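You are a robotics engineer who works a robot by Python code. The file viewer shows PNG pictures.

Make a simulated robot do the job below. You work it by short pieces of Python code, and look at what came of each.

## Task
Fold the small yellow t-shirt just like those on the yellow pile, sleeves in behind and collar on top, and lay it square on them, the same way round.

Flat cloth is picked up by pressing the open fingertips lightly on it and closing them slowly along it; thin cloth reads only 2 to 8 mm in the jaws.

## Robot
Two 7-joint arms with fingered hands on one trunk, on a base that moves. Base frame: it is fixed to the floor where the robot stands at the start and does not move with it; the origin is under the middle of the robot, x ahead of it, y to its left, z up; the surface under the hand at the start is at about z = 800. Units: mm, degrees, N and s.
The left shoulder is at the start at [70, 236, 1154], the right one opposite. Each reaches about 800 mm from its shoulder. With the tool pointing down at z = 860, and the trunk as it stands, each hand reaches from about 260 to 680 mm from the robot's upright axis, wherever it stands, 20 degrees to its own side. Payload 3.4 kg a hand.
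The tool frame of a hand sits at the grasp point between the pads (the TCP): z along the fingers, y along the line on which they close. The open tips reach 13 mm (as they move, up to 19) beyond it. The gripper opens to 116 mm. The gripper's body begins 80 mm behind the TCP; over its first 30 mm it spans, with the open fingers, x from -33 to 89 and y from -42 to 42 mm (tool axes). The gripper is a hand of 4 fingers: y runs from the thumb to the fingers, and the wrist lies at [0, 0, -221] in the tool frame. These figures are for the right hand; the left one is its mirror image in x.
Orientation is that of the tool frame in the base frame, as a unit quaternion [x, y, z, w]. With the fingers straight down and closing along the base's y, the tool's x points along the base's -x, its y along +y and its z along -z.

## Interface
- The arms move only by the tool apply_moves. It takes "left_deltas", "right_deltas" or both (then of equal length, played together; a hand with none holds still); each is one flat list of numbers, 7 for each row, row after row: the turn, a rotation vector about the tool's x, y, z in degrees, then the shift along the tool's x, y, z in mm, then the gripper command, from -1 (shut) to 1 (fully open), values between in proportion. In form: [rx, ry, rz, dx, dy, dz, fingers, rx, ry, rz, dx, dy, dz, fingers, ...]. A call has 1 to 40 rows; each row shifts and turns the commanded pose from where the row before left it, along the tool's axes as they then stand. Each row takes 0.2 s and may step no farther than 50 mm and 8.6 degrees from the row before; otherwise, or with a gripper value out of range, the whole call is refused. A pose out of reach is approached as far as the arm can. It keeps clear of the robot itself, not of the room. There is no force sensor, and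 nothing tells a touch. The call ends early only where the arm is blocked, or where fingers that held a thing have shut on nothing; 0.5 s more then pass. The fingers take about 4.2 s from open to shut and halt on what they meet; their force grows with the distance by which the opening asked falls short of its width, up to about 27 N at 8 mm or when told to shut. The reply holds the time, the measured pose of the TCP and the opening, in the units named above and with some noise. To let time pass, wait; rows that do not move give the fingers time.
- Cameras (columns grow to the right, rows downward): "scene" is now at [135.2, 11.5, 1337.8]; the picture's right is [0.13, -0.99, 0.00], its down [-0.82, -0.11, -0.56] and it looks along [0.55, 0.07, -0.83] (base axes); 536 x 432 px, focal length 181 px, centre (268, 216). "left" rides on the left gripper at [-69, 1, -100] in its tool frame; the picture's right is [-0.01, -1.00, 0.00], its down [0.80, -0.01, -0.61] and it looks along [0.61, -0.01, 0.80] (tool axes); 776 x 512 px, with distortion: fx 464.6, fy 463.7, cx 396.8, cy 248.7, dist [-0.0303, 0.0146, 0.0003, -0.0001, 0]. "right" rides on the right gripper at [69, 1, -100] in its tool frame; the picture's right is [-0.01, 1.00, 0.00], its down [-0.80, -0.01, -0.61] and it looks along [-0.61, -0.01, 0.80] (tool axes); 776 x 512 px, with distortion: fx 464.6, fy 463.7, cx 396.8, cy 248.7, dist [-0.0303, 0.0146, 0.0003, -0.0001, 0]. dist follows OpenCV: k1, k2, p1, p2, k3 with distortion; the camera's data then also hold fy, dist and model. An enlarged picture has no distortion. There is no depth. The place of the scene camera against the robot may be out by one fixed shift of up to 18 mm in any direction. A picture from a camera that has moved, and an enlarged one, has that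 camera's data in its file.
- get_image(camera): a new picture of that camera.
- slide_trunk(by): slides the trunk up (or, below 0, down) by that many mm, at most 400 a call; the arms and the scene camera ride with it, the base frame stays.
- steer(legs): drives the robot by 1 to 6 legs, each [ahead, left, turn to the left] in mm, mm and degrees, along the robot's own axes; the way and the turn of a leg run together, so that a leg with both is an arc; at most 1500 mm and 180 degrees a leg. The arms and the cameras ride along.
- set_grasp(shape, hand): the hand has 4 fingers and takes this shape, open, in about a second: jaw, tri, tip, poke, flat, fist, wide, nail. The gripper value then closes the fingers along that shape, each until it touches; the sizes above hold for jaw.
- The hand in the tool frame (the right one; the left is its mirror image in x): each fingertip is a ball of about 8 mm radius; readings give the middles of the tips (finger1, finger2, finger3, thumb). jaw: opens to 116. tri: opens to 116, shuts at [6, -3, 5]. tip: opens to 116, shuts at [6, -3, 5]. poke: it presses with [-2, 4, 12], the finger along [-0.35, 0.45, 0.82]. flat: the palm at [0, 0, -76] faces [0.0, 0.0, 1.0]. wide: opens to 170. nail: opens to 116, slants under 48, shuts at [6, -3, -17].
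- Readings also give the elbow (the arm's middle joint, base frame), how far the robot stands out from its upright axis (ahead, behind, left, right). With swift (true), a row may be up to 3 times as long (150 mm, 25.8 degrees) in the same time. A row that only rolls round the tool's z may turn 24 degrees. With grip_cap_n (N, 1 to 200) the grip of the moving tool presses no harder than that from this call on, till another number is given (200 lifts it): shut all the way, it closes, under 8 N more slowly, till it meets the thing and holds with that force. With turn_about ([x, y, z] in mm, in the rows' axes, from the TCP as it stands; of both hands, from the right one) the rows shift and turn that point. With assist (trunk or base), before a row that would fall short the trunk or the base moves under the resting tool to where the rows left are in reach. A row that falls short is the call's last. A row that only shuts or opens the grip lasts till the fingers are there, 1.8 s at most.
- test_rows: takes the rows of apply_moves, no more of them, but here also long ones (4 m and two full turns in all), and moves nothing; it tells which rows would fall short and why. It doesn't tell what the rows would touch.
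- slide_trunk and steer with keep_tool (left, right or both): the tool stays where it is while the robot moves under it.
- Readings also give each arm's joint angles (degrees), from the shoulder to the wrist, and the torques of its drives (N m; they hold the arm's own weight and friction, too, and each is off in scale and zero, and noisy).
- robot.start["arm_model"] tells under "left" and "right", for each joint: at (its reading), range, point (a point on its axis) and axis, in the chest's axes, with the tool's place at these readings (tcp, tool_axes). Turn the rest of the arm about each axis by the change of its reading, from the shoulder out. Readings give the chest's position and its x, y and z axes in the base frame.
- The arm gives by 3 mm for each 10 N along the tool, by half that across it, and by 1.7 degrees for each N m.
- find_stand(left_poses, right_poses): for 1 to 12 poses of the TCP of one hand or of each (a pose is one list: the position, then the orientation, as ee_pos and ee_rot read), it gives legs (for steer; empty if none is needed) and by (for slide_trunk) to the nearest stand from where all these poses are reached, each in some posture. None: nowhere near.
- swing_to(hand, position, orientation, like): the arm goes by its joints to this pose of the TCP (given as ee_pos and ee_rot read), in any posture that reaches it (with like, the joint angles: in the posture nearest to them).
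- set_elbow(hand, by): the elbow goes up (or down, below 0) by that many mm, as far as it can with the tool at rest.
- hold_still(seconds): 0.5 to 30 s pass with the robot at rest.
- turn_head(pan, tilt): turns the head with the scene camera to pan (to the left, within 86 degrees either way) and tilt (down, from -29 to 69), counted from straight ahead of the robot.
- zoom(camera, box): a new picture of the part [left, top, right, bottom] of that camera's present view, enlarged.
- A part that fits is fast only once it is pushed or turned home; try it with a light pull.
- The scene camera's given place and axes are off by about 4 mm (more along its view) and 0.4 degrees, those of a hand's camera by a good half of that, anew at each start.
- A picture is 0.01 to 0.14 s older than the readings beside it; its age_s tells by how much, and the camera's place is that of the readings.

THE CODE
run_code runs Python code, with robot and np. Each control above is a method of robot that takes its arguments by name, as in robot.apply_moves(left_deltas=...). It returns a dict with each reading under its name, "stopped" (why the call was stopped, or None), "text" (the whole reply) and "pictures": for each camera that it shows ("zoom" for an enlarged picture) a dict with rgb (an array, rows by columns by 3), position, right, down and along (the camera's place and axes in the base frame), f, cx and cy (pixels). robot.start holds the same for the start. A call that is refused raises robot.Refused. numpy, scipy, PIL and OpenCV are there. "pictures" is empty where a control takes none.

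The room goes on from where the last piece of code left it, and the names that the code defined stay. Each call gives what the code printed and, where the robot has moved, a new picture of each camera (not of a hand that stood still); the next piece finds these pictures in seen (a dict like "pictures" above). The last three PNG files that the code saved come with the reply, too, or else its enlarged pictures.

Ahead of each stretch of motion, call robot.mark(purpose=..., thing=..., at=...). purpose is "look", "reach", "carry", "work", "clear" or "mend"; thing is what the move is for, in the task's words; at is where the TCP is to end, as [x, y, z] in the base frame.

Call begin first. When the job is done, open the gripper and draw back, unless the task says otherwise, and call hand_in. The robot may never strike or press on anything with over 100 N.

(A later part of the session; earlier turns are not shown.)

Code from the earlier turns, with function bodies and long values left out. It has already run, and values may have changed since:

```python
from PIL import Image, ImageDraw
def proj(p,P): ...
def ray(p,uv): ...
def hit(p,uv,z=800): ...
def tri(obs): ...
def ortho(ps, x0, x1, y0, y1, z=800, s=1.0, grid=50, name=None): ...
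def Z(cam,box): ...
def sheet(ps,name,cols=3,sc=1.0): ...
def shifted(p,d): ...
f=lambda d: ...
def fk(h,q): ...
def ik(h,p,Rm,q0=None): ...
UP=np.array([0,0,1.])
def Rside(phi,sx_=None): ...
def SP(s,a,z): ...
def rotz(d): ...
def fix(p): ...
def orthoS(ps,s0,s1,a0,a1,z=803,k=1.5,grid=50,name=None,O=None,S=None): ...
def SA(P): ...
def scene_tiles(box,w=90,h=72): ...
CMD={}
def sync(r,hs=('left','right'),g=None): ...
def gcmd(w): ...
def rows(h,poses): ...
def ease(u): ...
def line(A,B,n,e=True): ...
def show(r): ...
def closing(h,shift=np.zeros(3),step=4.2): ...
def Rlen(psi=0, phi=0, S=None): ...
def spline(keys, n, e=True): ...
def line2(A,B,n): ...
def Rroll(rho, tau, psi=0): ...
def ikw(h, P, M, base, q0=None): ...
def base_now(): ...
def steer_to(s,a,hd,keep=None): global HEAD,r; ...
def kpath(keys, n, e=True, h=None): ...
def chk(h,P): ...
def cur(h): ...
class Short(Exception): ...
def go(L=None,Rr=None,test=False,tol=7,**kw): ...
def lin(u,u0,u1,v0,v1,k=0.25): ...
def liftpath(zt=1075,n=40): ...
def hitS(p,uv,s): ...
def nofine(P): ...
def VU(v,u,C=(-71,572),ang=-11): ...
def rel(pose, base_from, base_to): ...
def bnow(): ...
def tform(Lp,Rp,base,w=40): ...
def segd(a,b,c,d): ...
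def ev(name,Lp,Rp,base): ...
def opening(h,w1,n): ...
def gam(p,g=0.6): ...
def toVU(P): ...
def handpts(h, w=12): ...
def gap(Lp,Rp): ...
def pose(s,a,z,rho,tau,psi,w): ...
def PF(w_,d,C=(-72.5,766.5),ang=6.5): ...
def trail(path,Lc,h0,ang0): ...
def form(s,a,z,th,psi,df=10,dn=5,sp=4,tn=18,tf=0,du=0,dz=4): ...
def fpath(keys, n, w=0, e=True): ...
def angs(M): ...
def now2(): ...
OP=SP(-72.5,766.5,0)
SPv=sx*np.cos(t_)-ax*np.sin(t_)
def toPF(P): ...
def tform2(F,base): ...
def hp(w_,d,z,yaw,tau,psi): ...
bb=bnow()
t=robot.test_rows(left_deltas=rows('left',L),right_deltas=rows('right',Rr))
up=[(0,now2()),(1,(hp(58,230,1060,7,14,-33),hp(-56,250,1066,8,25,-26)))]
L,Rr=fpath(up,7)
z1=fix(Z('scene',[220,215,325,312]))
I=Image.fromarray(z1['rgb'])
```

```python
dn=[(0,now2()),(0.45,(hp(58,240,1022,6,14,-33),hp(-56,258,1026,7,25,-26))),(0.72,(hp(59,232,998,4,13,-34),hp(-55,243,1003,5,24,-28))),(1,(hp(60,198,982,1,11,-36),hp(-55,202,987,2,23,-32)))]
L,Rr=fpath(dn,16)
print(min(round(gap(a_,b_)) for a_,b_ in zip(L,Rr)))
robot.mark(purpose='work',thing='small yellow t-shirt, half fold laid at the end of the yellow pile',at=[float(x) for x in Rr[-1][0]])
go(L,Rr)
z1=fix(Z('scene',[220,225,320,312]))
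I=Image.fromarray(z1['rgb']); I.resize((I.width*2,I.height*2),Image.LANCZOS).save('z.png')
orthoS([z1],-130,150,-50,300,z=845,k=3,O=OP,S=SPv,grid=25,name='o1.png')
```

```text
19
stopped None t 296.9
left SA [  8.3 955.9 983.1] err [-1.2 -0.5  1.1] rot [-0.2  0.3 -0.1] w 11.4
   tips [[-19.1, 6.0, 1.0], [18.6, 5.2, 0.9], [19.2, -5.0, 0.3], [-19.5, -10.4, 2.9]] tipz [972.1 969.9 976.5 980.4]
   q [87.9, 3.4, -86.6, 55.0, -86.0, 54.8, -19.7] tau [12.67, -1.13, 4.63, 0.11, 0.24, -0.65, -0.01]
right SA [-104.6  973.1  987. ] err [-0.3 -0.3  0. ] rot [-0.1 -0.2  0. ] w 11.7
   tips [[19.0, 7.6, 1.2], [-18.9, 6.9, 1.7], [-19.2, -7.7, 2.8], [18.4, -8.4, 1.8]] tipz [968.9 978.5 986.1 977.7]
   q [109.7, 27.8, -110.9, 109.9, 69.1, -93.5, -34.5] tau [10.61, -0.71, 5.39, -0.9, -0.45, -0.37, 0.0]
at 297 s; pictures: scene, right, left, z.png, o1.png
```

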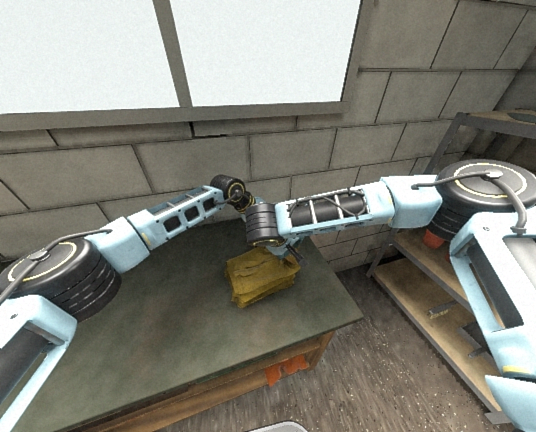

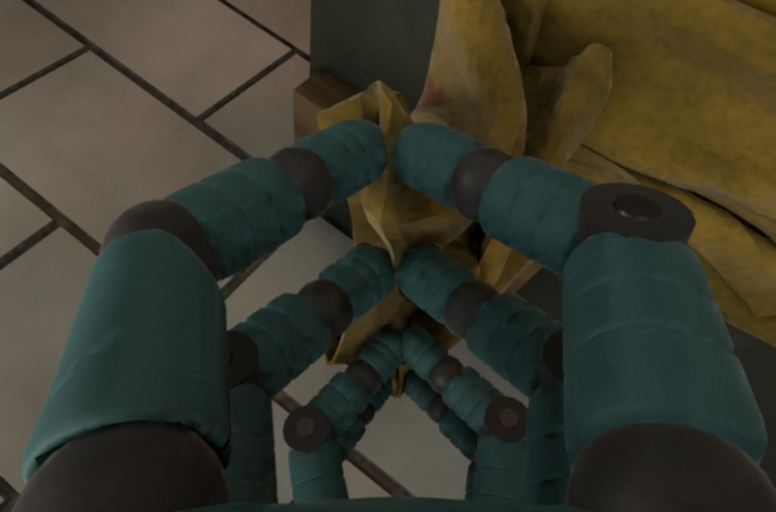

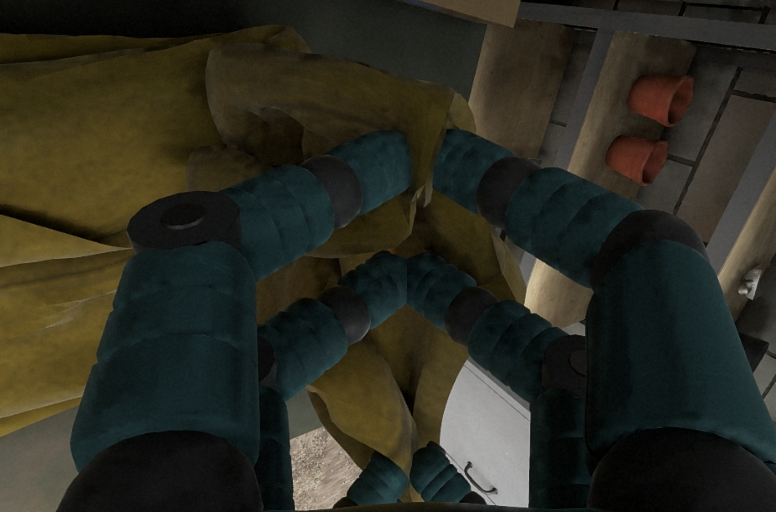

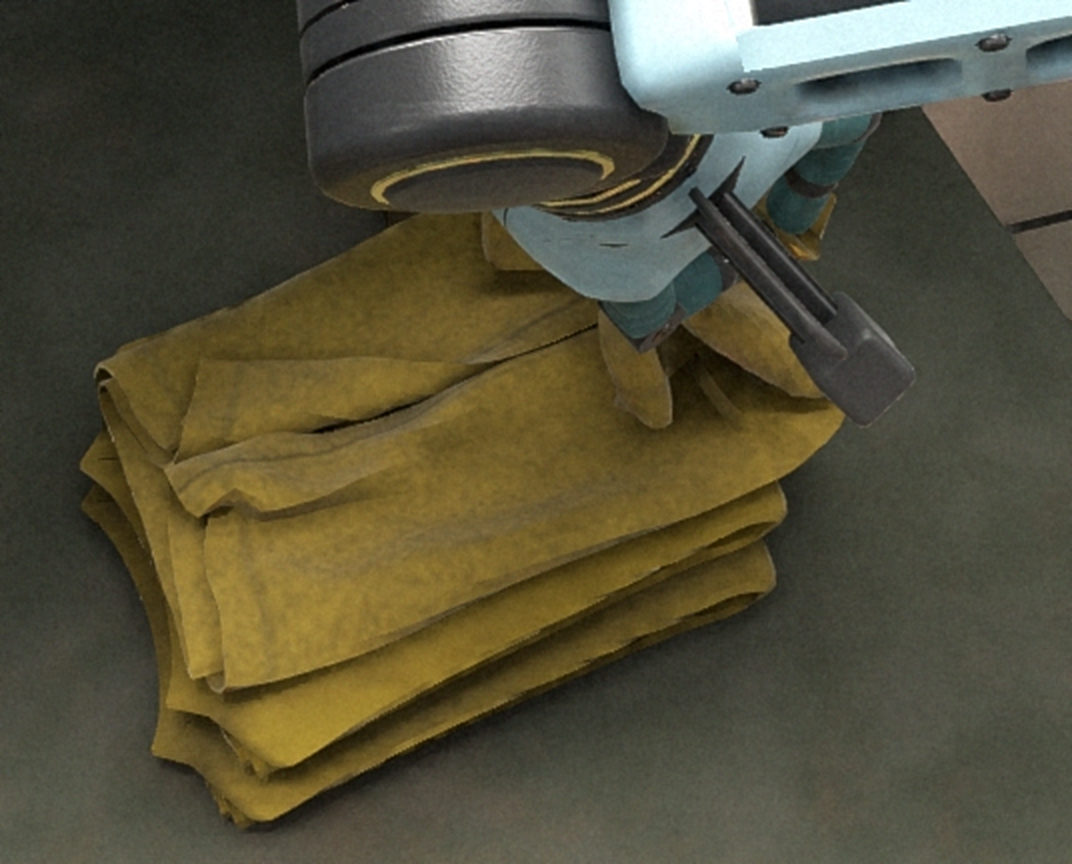

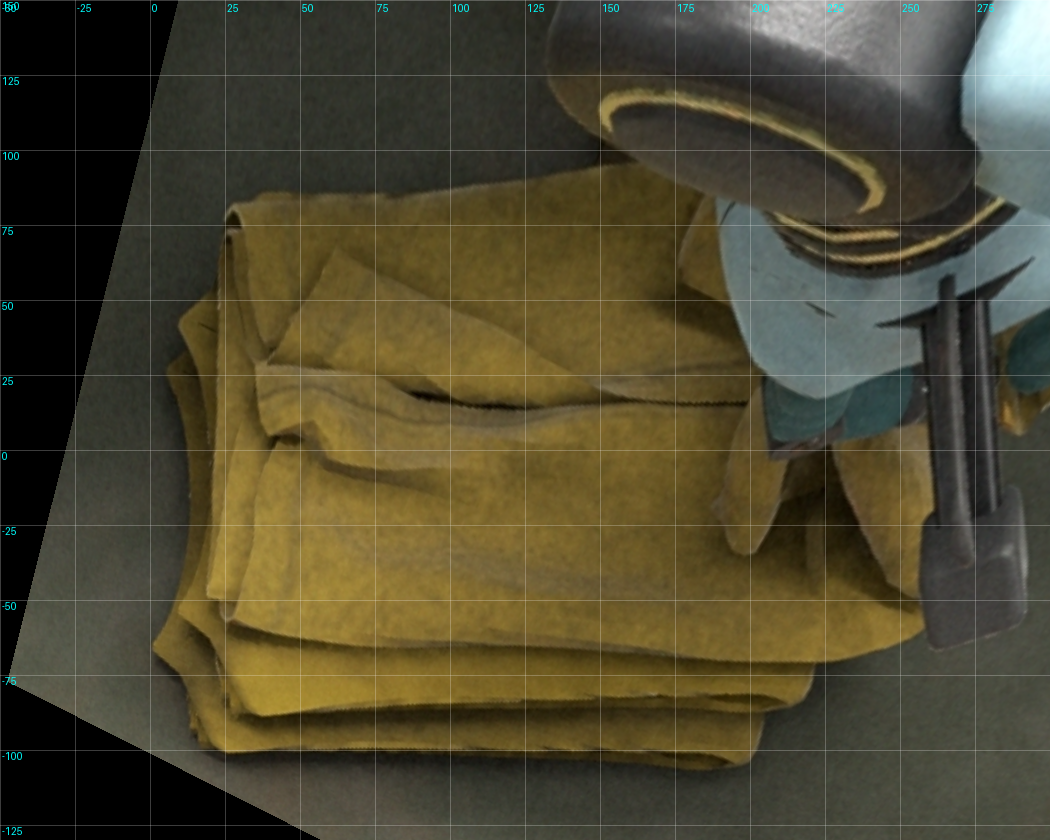

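```python
dn=[(0,now2()),(0.3,(hp(61,155,975,-1,9,-39),hp(-55,156,980,0,22,-36))),(0.58,(hp(61,114,950,-3,7,-42),hp(-55,113,956,-1,21,-40))),(0.82,(hp(61,85,918,-4,6,-44),hp(-55,83,925,-2,20,-43))),(1,(hp(61,70,892,-5,5,-46),hp(-55,68,899,-3,20,-45)))]
L,Rr=fpath(dn,18)
print(min(round(gap(a_,b_)) for a_,b_ in zip(L,Rr)))
robot.mark(purpose='work',thing='small yellow t-shirt, collar half laid on top',at=[float(x) for x in Rr[-1][0]])
go(L,Rr)
z1=fix(Z('scene',[215,232,305,312]))
I=Image.fromarray(z1['rgb']); I.resize((I.width*2,I.height*2),Image.LANCZOS).save('z.png')
pl=robot.get_image(camera='left')['pictures']['left']; pr=robot.get_image(camera='right')['pictures']['right']
A=orthoS([gam(pl)],-130,150,-50,300,z=866,k=2.2,O=OP,S=SPv,grid=25); B=orthoS([gam(pr,.8)],-130,150,-50,300,z=866,k=2.2,O=OP,S=SPv,grid=25)
I=Image.new('RGB',(A.width*2,A.height)); I.paste(A,(0,0)); I.paste(B,(A.width,0)); I.save('o2.png')
```

```text
20
stopped None t 302.0
left SA [ -4.4 829.1 892.9] err [-0.5 -0.1  0.9] rot [-0.1  0.1 -0.1] w 11.4
   tips [[-19.1, 6.0, 1.0], [18.6, 5.2, 0.9], [19.2, -5.0, 0.3], [-19.5, -10.4, 2.9]] tipz [880.6 879.8 887.5 891.1]
   q [71.2, 31.3, -82.6, 76.8, -76.8, 44.8, -44.2] tau [12.06, -0.61, 5.23, 1.62, 0.36, -0.75, 0.03]
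right SA [-119.3  841.   898.7] err [ 0.2  0.7 -0.3] rot [-0.3 -0.1 -0.1] w 11.5
   tips [[20.0, 6.3, 1.4], [-18.9, 6.9, 1.7], [-19.2, -7.7, 2.8], [19.3, -9.7, 2.2]] tipz [881.3 888.4 898.2 892.4]
   q [94.6, -8.6, -115.6, 82.7, 69.5, -103.6, -20.6] tau [11.25, 0.55, 5.01, -1.03, -0.25, -0.63, -0.1]
at 302 s; pictures: scene, right, left, z.png, o2.png
```

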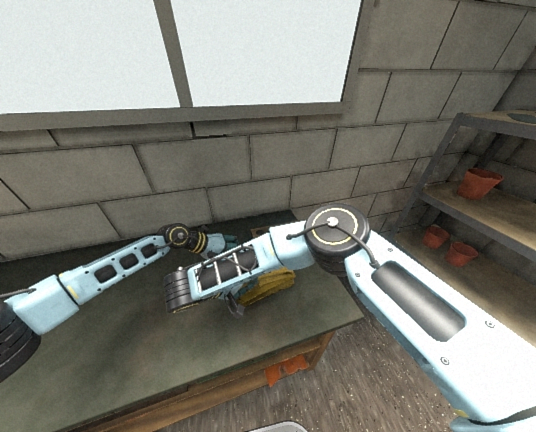

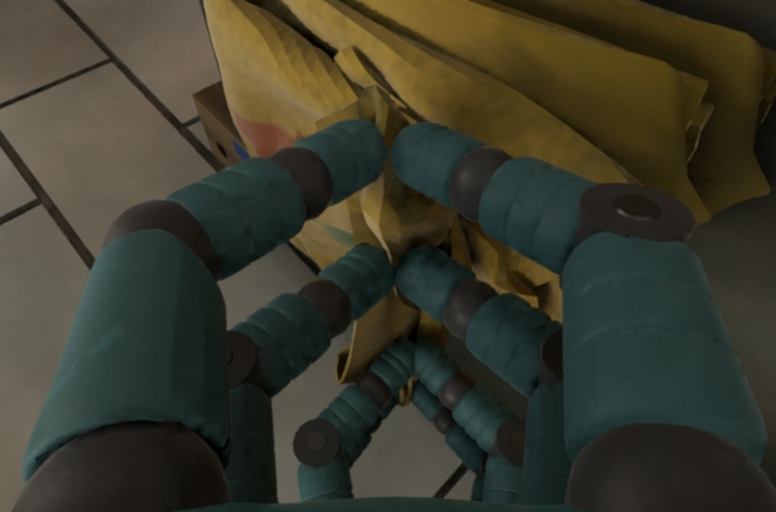

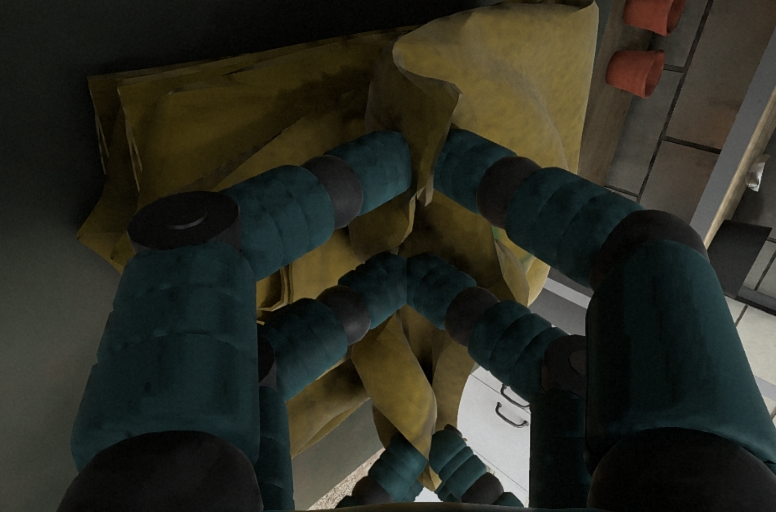

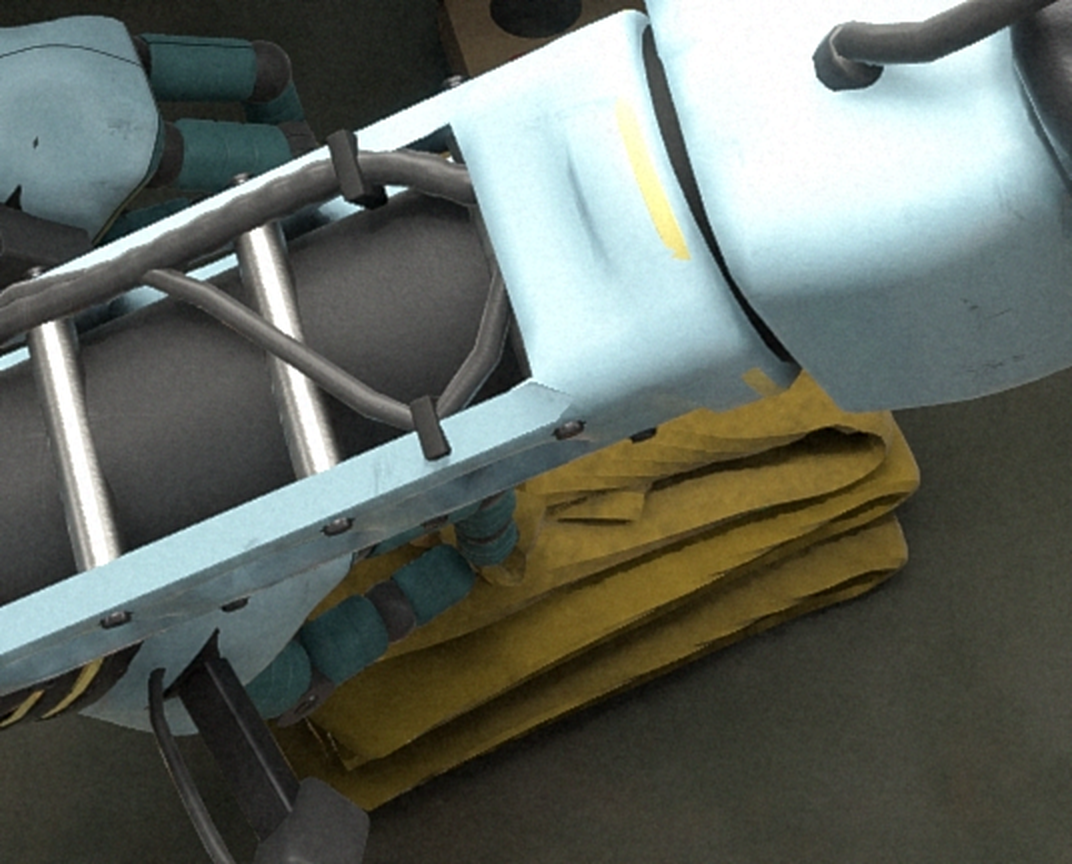

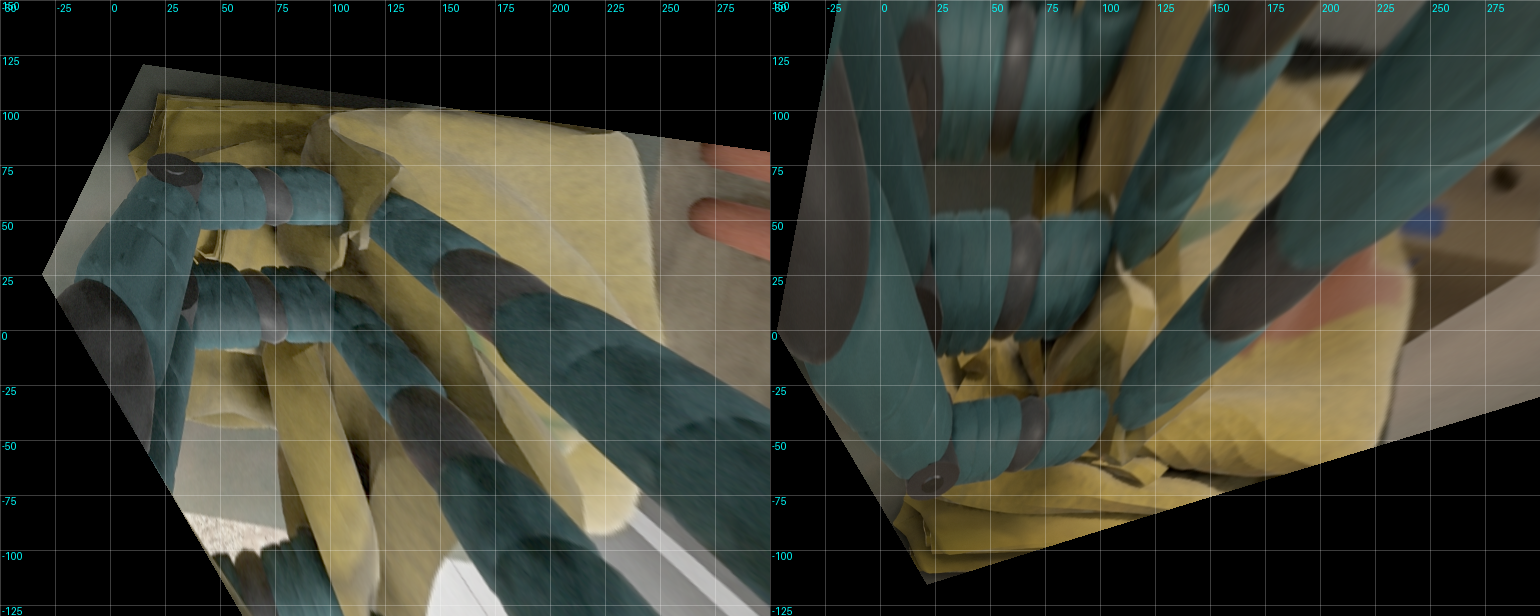

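```python
keepL=list(CMD['left']); keepR=list(CMD['right'])
ev('k',*now2(),(-582,560,-20,1164))
robot.mark(purpose='work',thing='small yellow t-shirt, shoulders held while the base shifts',at=[float(x) for x in CMD['right'][0]])
steer_to(-582,560,-20,keep='both')
print(toPF(CMD['left'][0]),toPF(CMD['right'][0]))
sc=fix(robot.get_image(camera='scene')['pictures']['scene'])
uv,_=proj(sc,SP(*PF(5,120),860)); print(uv); u0,v0=int(uv[0]),int(uv[1])
z1=fix(Z('scene',[u0-45,v0-36,u0+45,v0+36]))
I=Image.fromarray(z1['rgb']); I.resize((I.width*2,I.height*2),Image.LANCZOS).save('z.png')
orthoS([z1],-130,150,-50,300,z=860,k=3,O=OP,S=SPv,grid=25,name='o1.png')
```

```text
k [-582  560  -20 1164] l e  0 q2 15 q4 60 q6 39 m38@2 | r e  0 q2 12 q4 95 q6 -99 m16@6 fore gap 160 Lfore-Rhand 160 y [ -55. -105.]
base [-579.4  563.     0. ] -19.670839572071216
stopped None t 306.2
left SA [ -4.4 829.1 892.5] err [-0.5 -0.1  0.5] rot [ 0.2  0.  -0.1] w 11.4
   tips [[-19.1, 6.0, 1.0], [18.6, 5.2, 0.9], [19.2, -5.0, 0.3], [-19.5, -10.4, 2.9]] tipz [880.2 879.4 887.1 890.8]
   q [74.2, 16.6, -86.2, 62.9, -84.0, 38.7, -30.1] tau [12.33, -1.39, 4.9, 0.97, 0.26, -0.78, 0.01]
right SA [-118.9  841.2  898.7] err [ 0.5  0.9 -0.3] rot [ 0.1  0.1 -0.1] w 11.5
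   tips [[20.0, 6.3, 1.4], [-18.9, 6.9, 1.7], [-19.2, -7.7, 2.8], [19.3, -9.7, 2.2]] tipz [881.3 888.3 898.2 892.5]
   q [100.5, 7.8, -122.0, 95.8, 61.1, -91.9, -28.9] tau [11.24, 0.8, 4.92, -1.33, -0.32, -0.63, -0.02]
[ 60.5  69.9 892.5] [-54.6  68.9 898.7]
[274.3 250.5]
at 306 s; pictures: scene, z.png, o1.png
```

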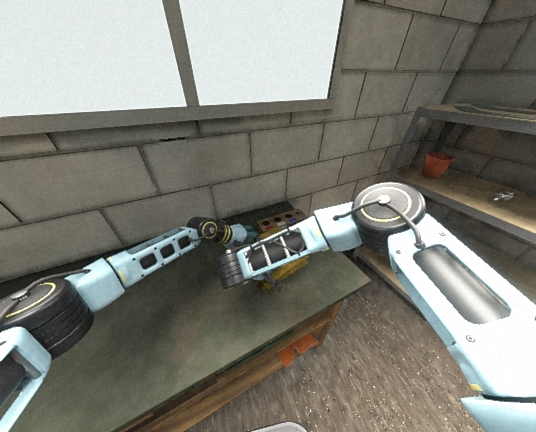

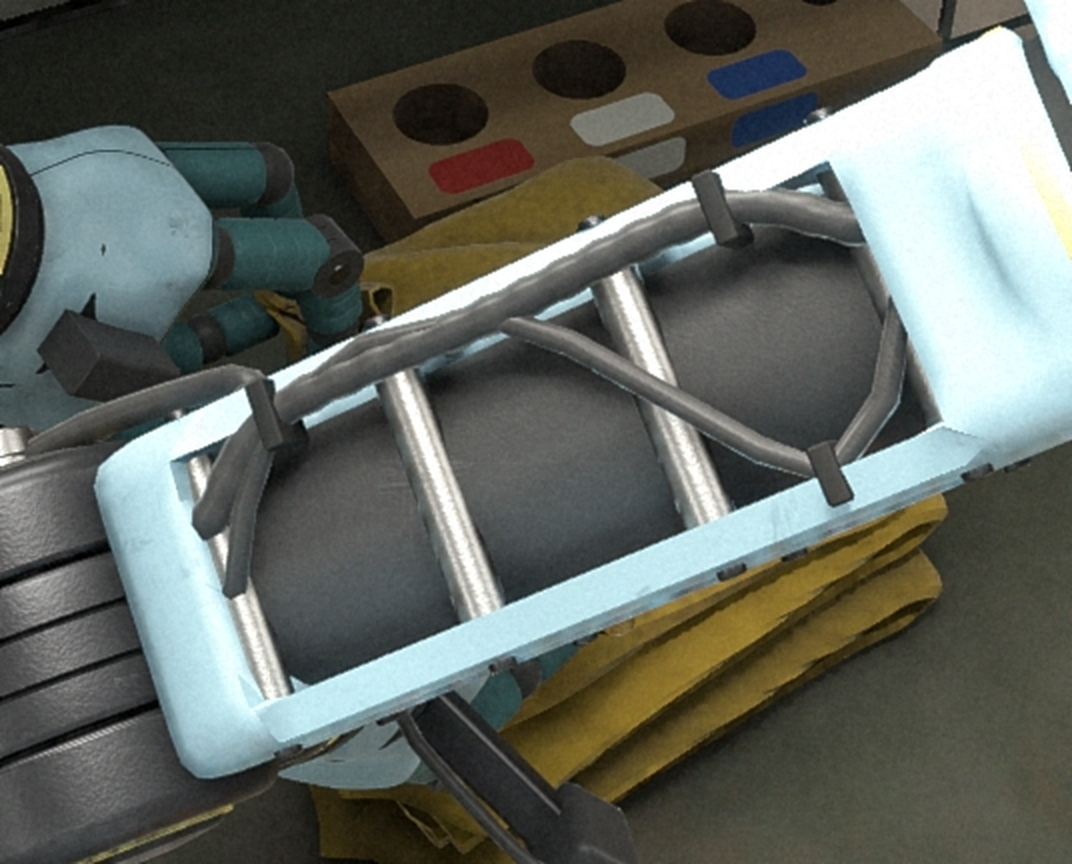

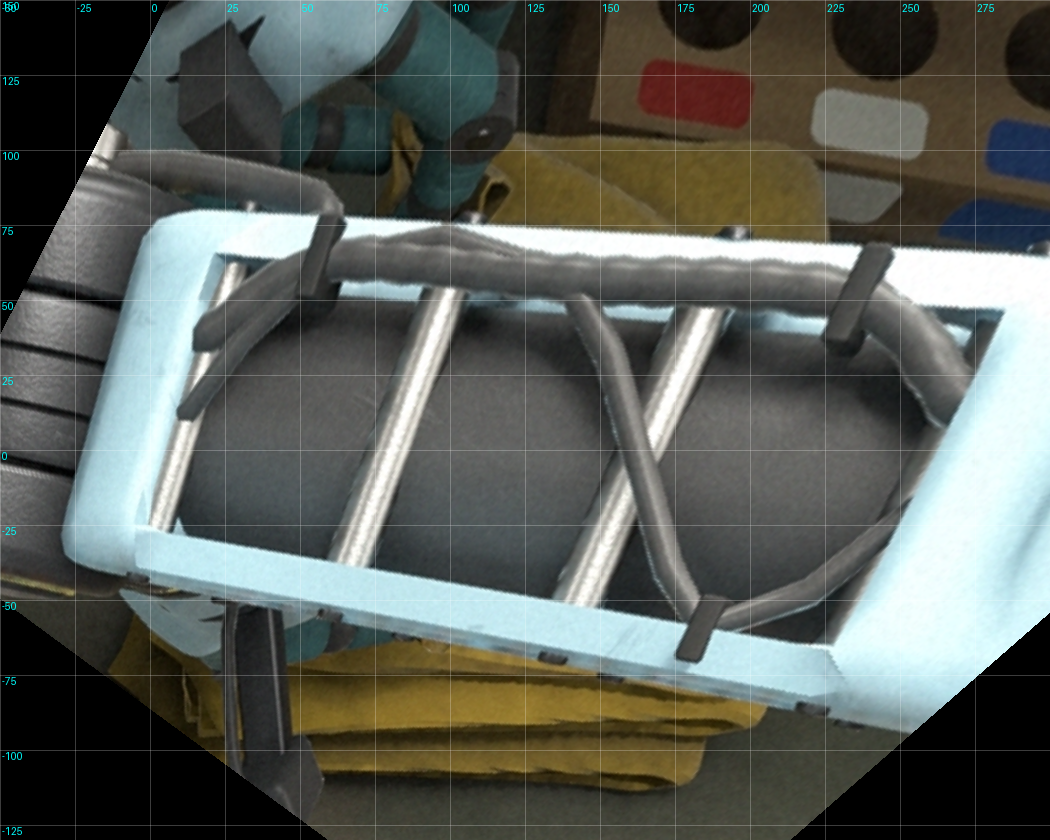

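```python
def lowpts(h,pz):
    S=handpts(h,pz[2]); W=pz[0]+S[:,:3]@pz[1].T
    Q=np.array([toPF(x) for x in W]); low=Q[:,2]-S[:,3]
    out=[]
    for nm,m in (('over hem half',(Q[:,1]>15)&(Q[:,0]>-75)&(Q[:,0]<95)),('over pile collar',(Q[:,1]>-5)&(Q[:,1]<=15)),('table',Q[:,1]<=-5)):
        if m.any():
            i=np.where(m)[0][low[m].argmin()]; out.append((nm,round(low[i]),np.round(Q[i,:2]).tolist()))
    return out
for psi in (-46,-55):
    F=(hp(54,42,884,-6,3,psi),hp(-61,58,889,-4,17,psi))
    print(psi,lowpts('left',pose(*F[0],12)),lowpts('right',pose(*F[1],12)),round(gap(pose(*F[0],12),pose(*F[1],12))))
    ev('k',*F,(*bnow(),1164))
pl=robot.get_image(camera='left')['pictures']['left']; pr=robot.get_image(camera='right')['pictures']['right']
zl=Z('left',[330,150,630,348]); zr=Z('right',[280,200,560,385]); zr3=Z('right',[180,0,500,211]); zl3=Z('left',[340,0,620,185])
sheet([gam(zl),gam(zr,0.8),gam(zl3),gam(zr3,0.8)],'h.png',2)
```

```text
-46 [('over hem half', 861, [36.0, 35.0]), ('over pile collar', 861, [38.0, 2.0]), ('table', 861, [39.0, -15.0])] [('over hem half', 869, [-46.0, 17.0]), ('over pile collar', 862, [-85.0, 5.0]), ('table', 883, [-51.0, -7.0])] 26
k [-579.  563.  -20. 1164.] l e  0 q2 22 q4 68 q6 39 m45@2 | r e  0 q2 9 q4 92 q6 -101 m14@6 fore gap 163 Lfore-Rhand 163 y [ -35. -100.]
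-55 [('over hem half', 858, [37.0, 20.0]), ('over pile collar', 855, [38.0, 4.0]), ('table', 853, [39.0, -12.0])] [('over hem half', 862, [-46.0, 19.0]), ('over pile collar', 855, [-85.0, 8.0]), ('table', 872, [-51.0, -7.0])] 25
k [-579.  563.  -20. 1164.] l e  0 q2 25 q4 70 q6 33 m48@2 | r e  0 q2 3 q4 88 q6 -106 m9@6 fore gap 162 Lfore-Rhand 162 y [ -35. -100.]
at 306 s; pictures: h.png
```

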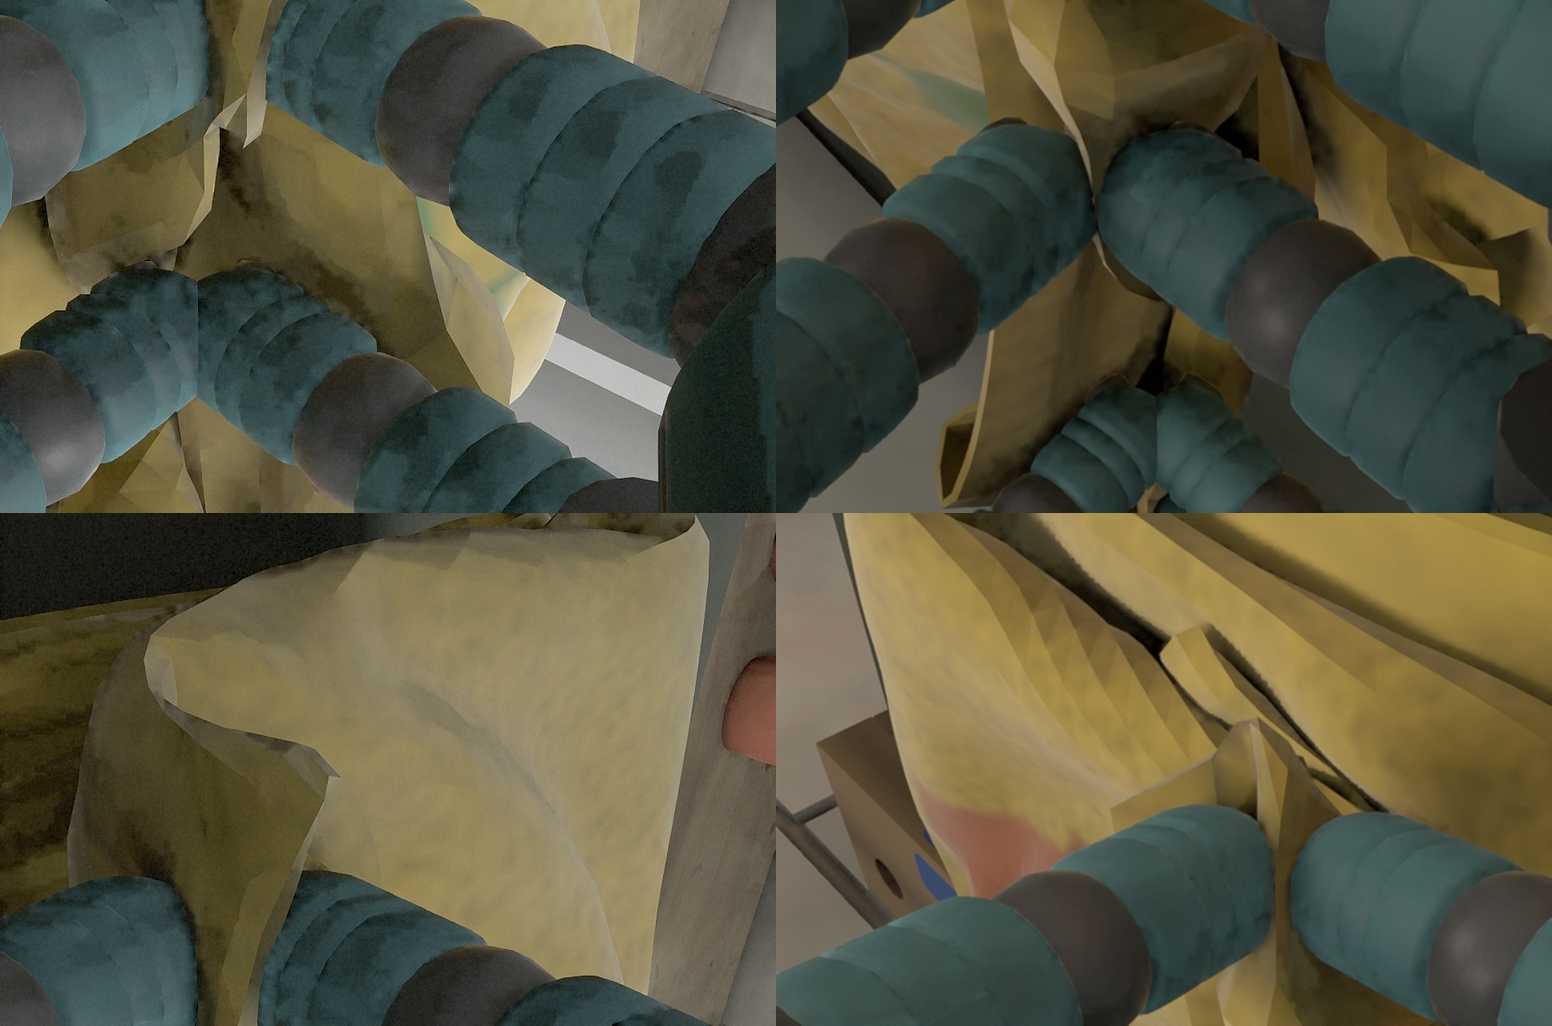

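```python
mv=[(0,now2()),(0.55,(hp(53,52,895,-6,4,-50),hp(-64,63,901,-4,18,-49))),(1,(hp(54,41,888,-7,3,-55),hp(-62,57,892,-4,17,-54)))]
L,Rr=fpath(mv,10)
print(min(round(gap(a_,b_)) for a_,b_ in zip(L,Rr)))
robot.mark(purpose='work',thing='small yellow t-shirt, shoulders onto the collar end of the yellow pile',at=[float(x) for x in Rr[-1][0]])
go(L,Rr)
def look(zs=862):
    global z1,pl,pr,sc
    sc=fix(robot.get_image(camera='scene')['pictures']['scene'])
    uv,_=proj(sc,SP(*PF(5,115),855)); u0,v0=int(uv[0]),int(uv[1])
    z1=fix(Z('scene',[u0-45,v0-36,u0+45,v0+36]))
    I=Image.fromarray(z1['rgb']); I.resize((I.width*2,I.height*2),Image.LANCZOS).save('z.png')
    pl=robot.get_image(camera='left')['pictures']['left']; pr=robot.get_image(camera='right')['pictures']['right']
    ims=[orthoS([q],-130,150,-50,280,z=zs,k=2.2,O=OP,S=SPv,grid=25) for q in (gam(pl),gam(pr,.8),z1)]
    I=Image.new('RGB',(ims[0].width*2,ims[0].height*2)); 
    for i,q in enumerate(ims): I.paste(q,((i%2)*q.width,(i//2)*q.height))
    I.save('o2.png')
look()
```

```text
26
stopped None t 308.9
left SA [-14.4 801.3 888.2] err [-0.2  0.2  0.2] rot [-0.1 -0.1 -0.1] w 11.4
   tips [[-19.1, 6.0, 1.0], [18.6, 5.2, 0.9], [19.2, -5.0, 0.3], [-19.5, -10.4, 2.9]] tipz [875.4 874.7 883.4 887.8]
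   q [66.6, 25.6, -80.5, 71.8, -78.3, 33.4, -42.0] tau [12.02, -0.17, 5.04, 1.79, 0.28, -0.8, 0.05]
right SA [-127.4  829.7  892. ] err [ 0.2 -0.4  0. ] rot [-0.1 -0.2 -0. ] w 11.5
   tips [[20.0, 6.3, 1.4], [-18.9, 6.9, 1.7], [-19.2, -7.7, 2.8], [19.3, -9.7, 2.2]] tipz [875.3 880.  891.3 888. ]
   q [97.2, -0.4, -124.2, 89.3, 62.1, -99.5, -27.5] tau [10.97, -0.3, 4.16, -1.54, -0.36, -0.72, 0.01]
at 310 s; pictures: scene, right, left, z.png, o2.png
```

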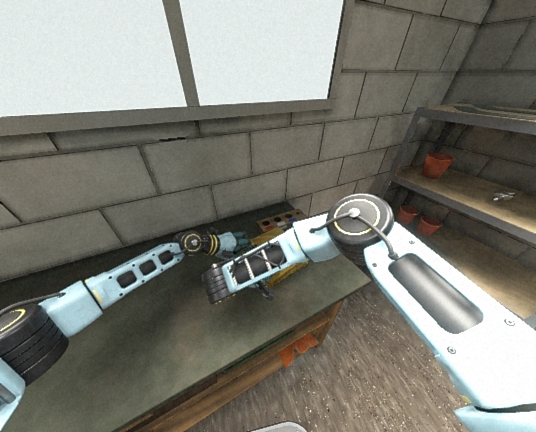

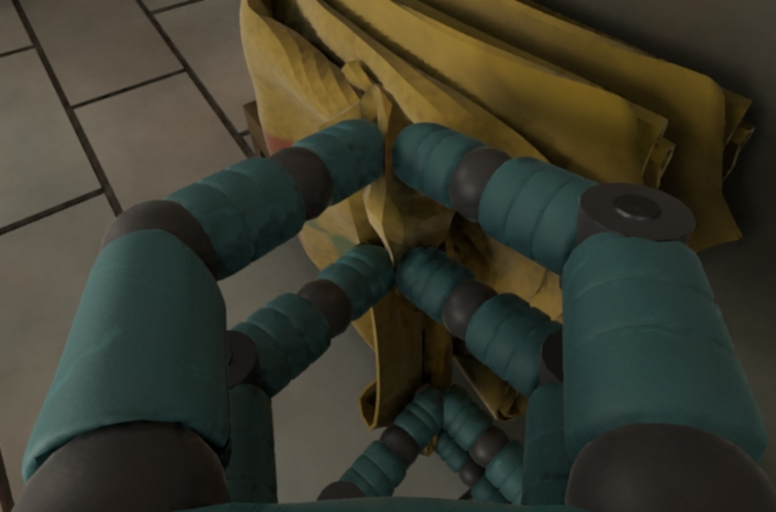

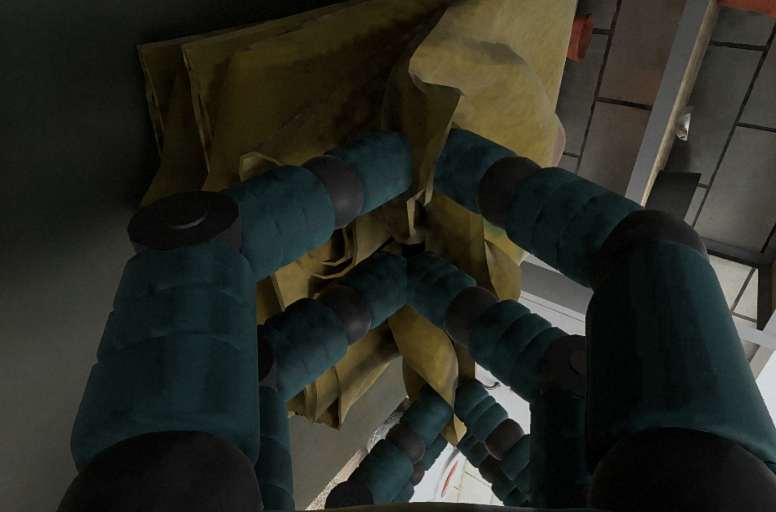

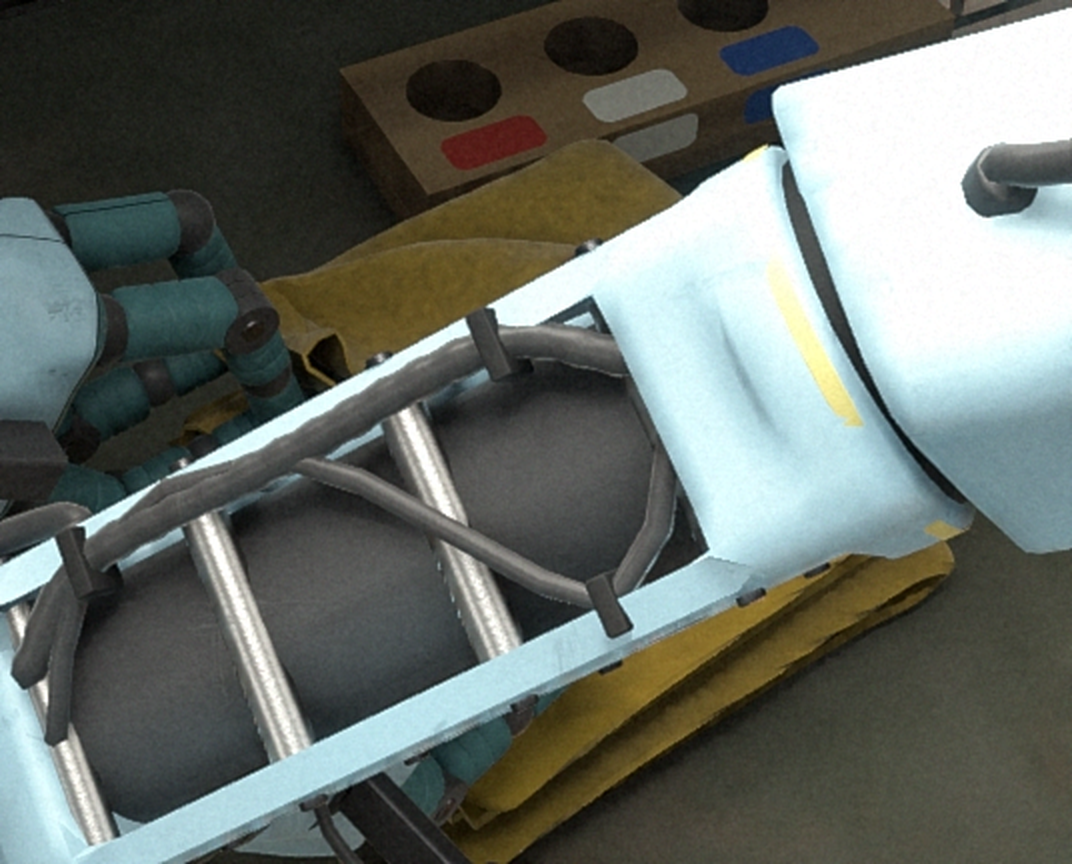

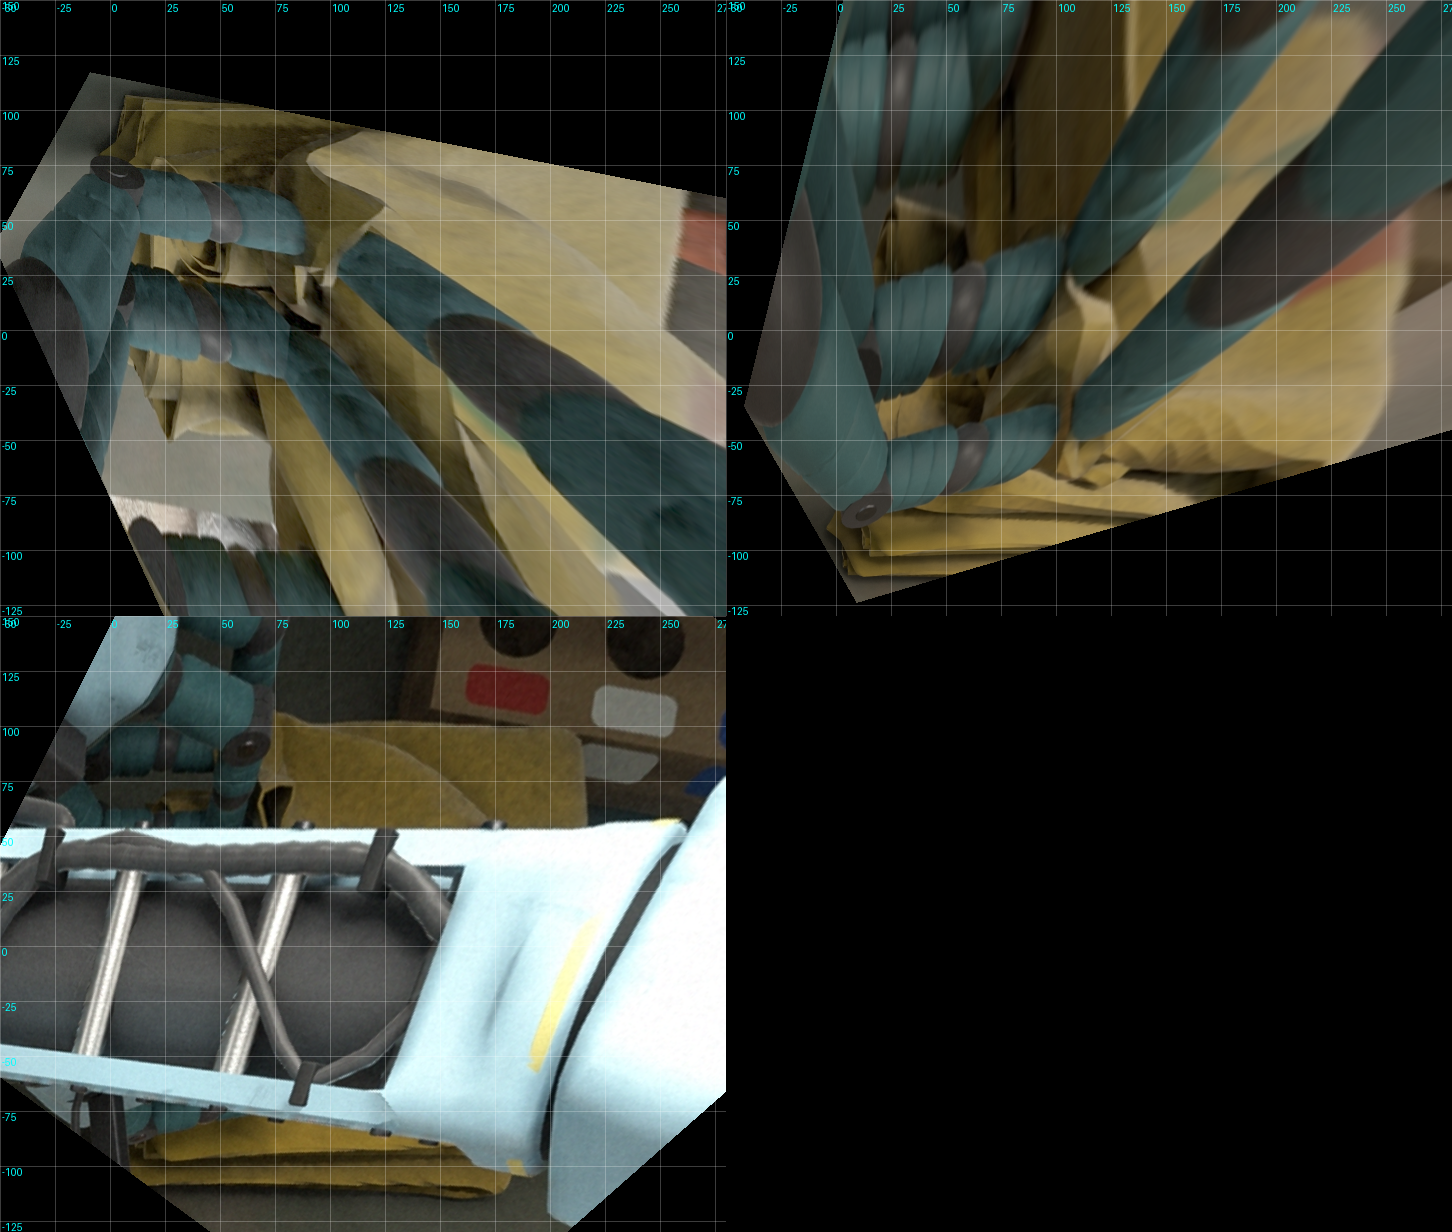

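```python
DP=np.array([SPv[1],-SPv[0],0])
def relz(h):
    p_,M_,_=CMD[h]; out=[]
    for i,w_ in enumerate((12,16,20,23,24)):
        out.append((p_-DP*(1.5*i)-UP*(0.4*i),M_,w_))
    p1=out[-1][0]; d_=-DP*0.93+UP*0.30
    for i in range(1,10):
        u=ease(i/9); out.append((p1+d_*62*u,M_,24))
    return out
L=relz('left'); Rr=relz('right')
robot.mark(purpose='clear',thing='shoulders of the small yellow t-shirt',at=[float(x) for x in Rr[-1][0]])
go(L,Rr)
look()
```

```text
stopped None t 314.3
left SA [-21.1 737.2 905. ] err [ 0.3 -0.6  0. ] rot [-0.  -0.2 -0.2] w 23.0
   tips [[-19.2, 19.3, 5.0], [19.1, 19.6, 4.7], [19.1, -19.7, 3.4], [-18.5, -20.1, 5.3]] tipz [879.  877.6 910.5 911.1]
   q [65.8, 39.4, -79.4, 86.1, -78.0, 34.2, -40.4] tau [10.34, 0.71, 5.63, 1.89, 0.43, -0.69, -0.01]
right SA [-134.8  766.6  909.2] err [ 0.  -0.3  0.2] rot [-0.1 -0.1  0.1] w 23.7
   tips [[18.7, 19.8, 5.2], [-18.3, 20.1, 5.1], [-19.1, -20.5, 5.0], [19.6, -20.1, 4.0]] tipz [879.6 884.5 917.7 912.6]
   q [96.1, -8.7, -119.2, 85.0, 65.3, -105.7, -26.8] tau [10.8, -0.35, 4.54, -1.39, -0.42, -0.73, -0.02]
at 314 s; pictures: scene, right, left, z.png, o2.png
```

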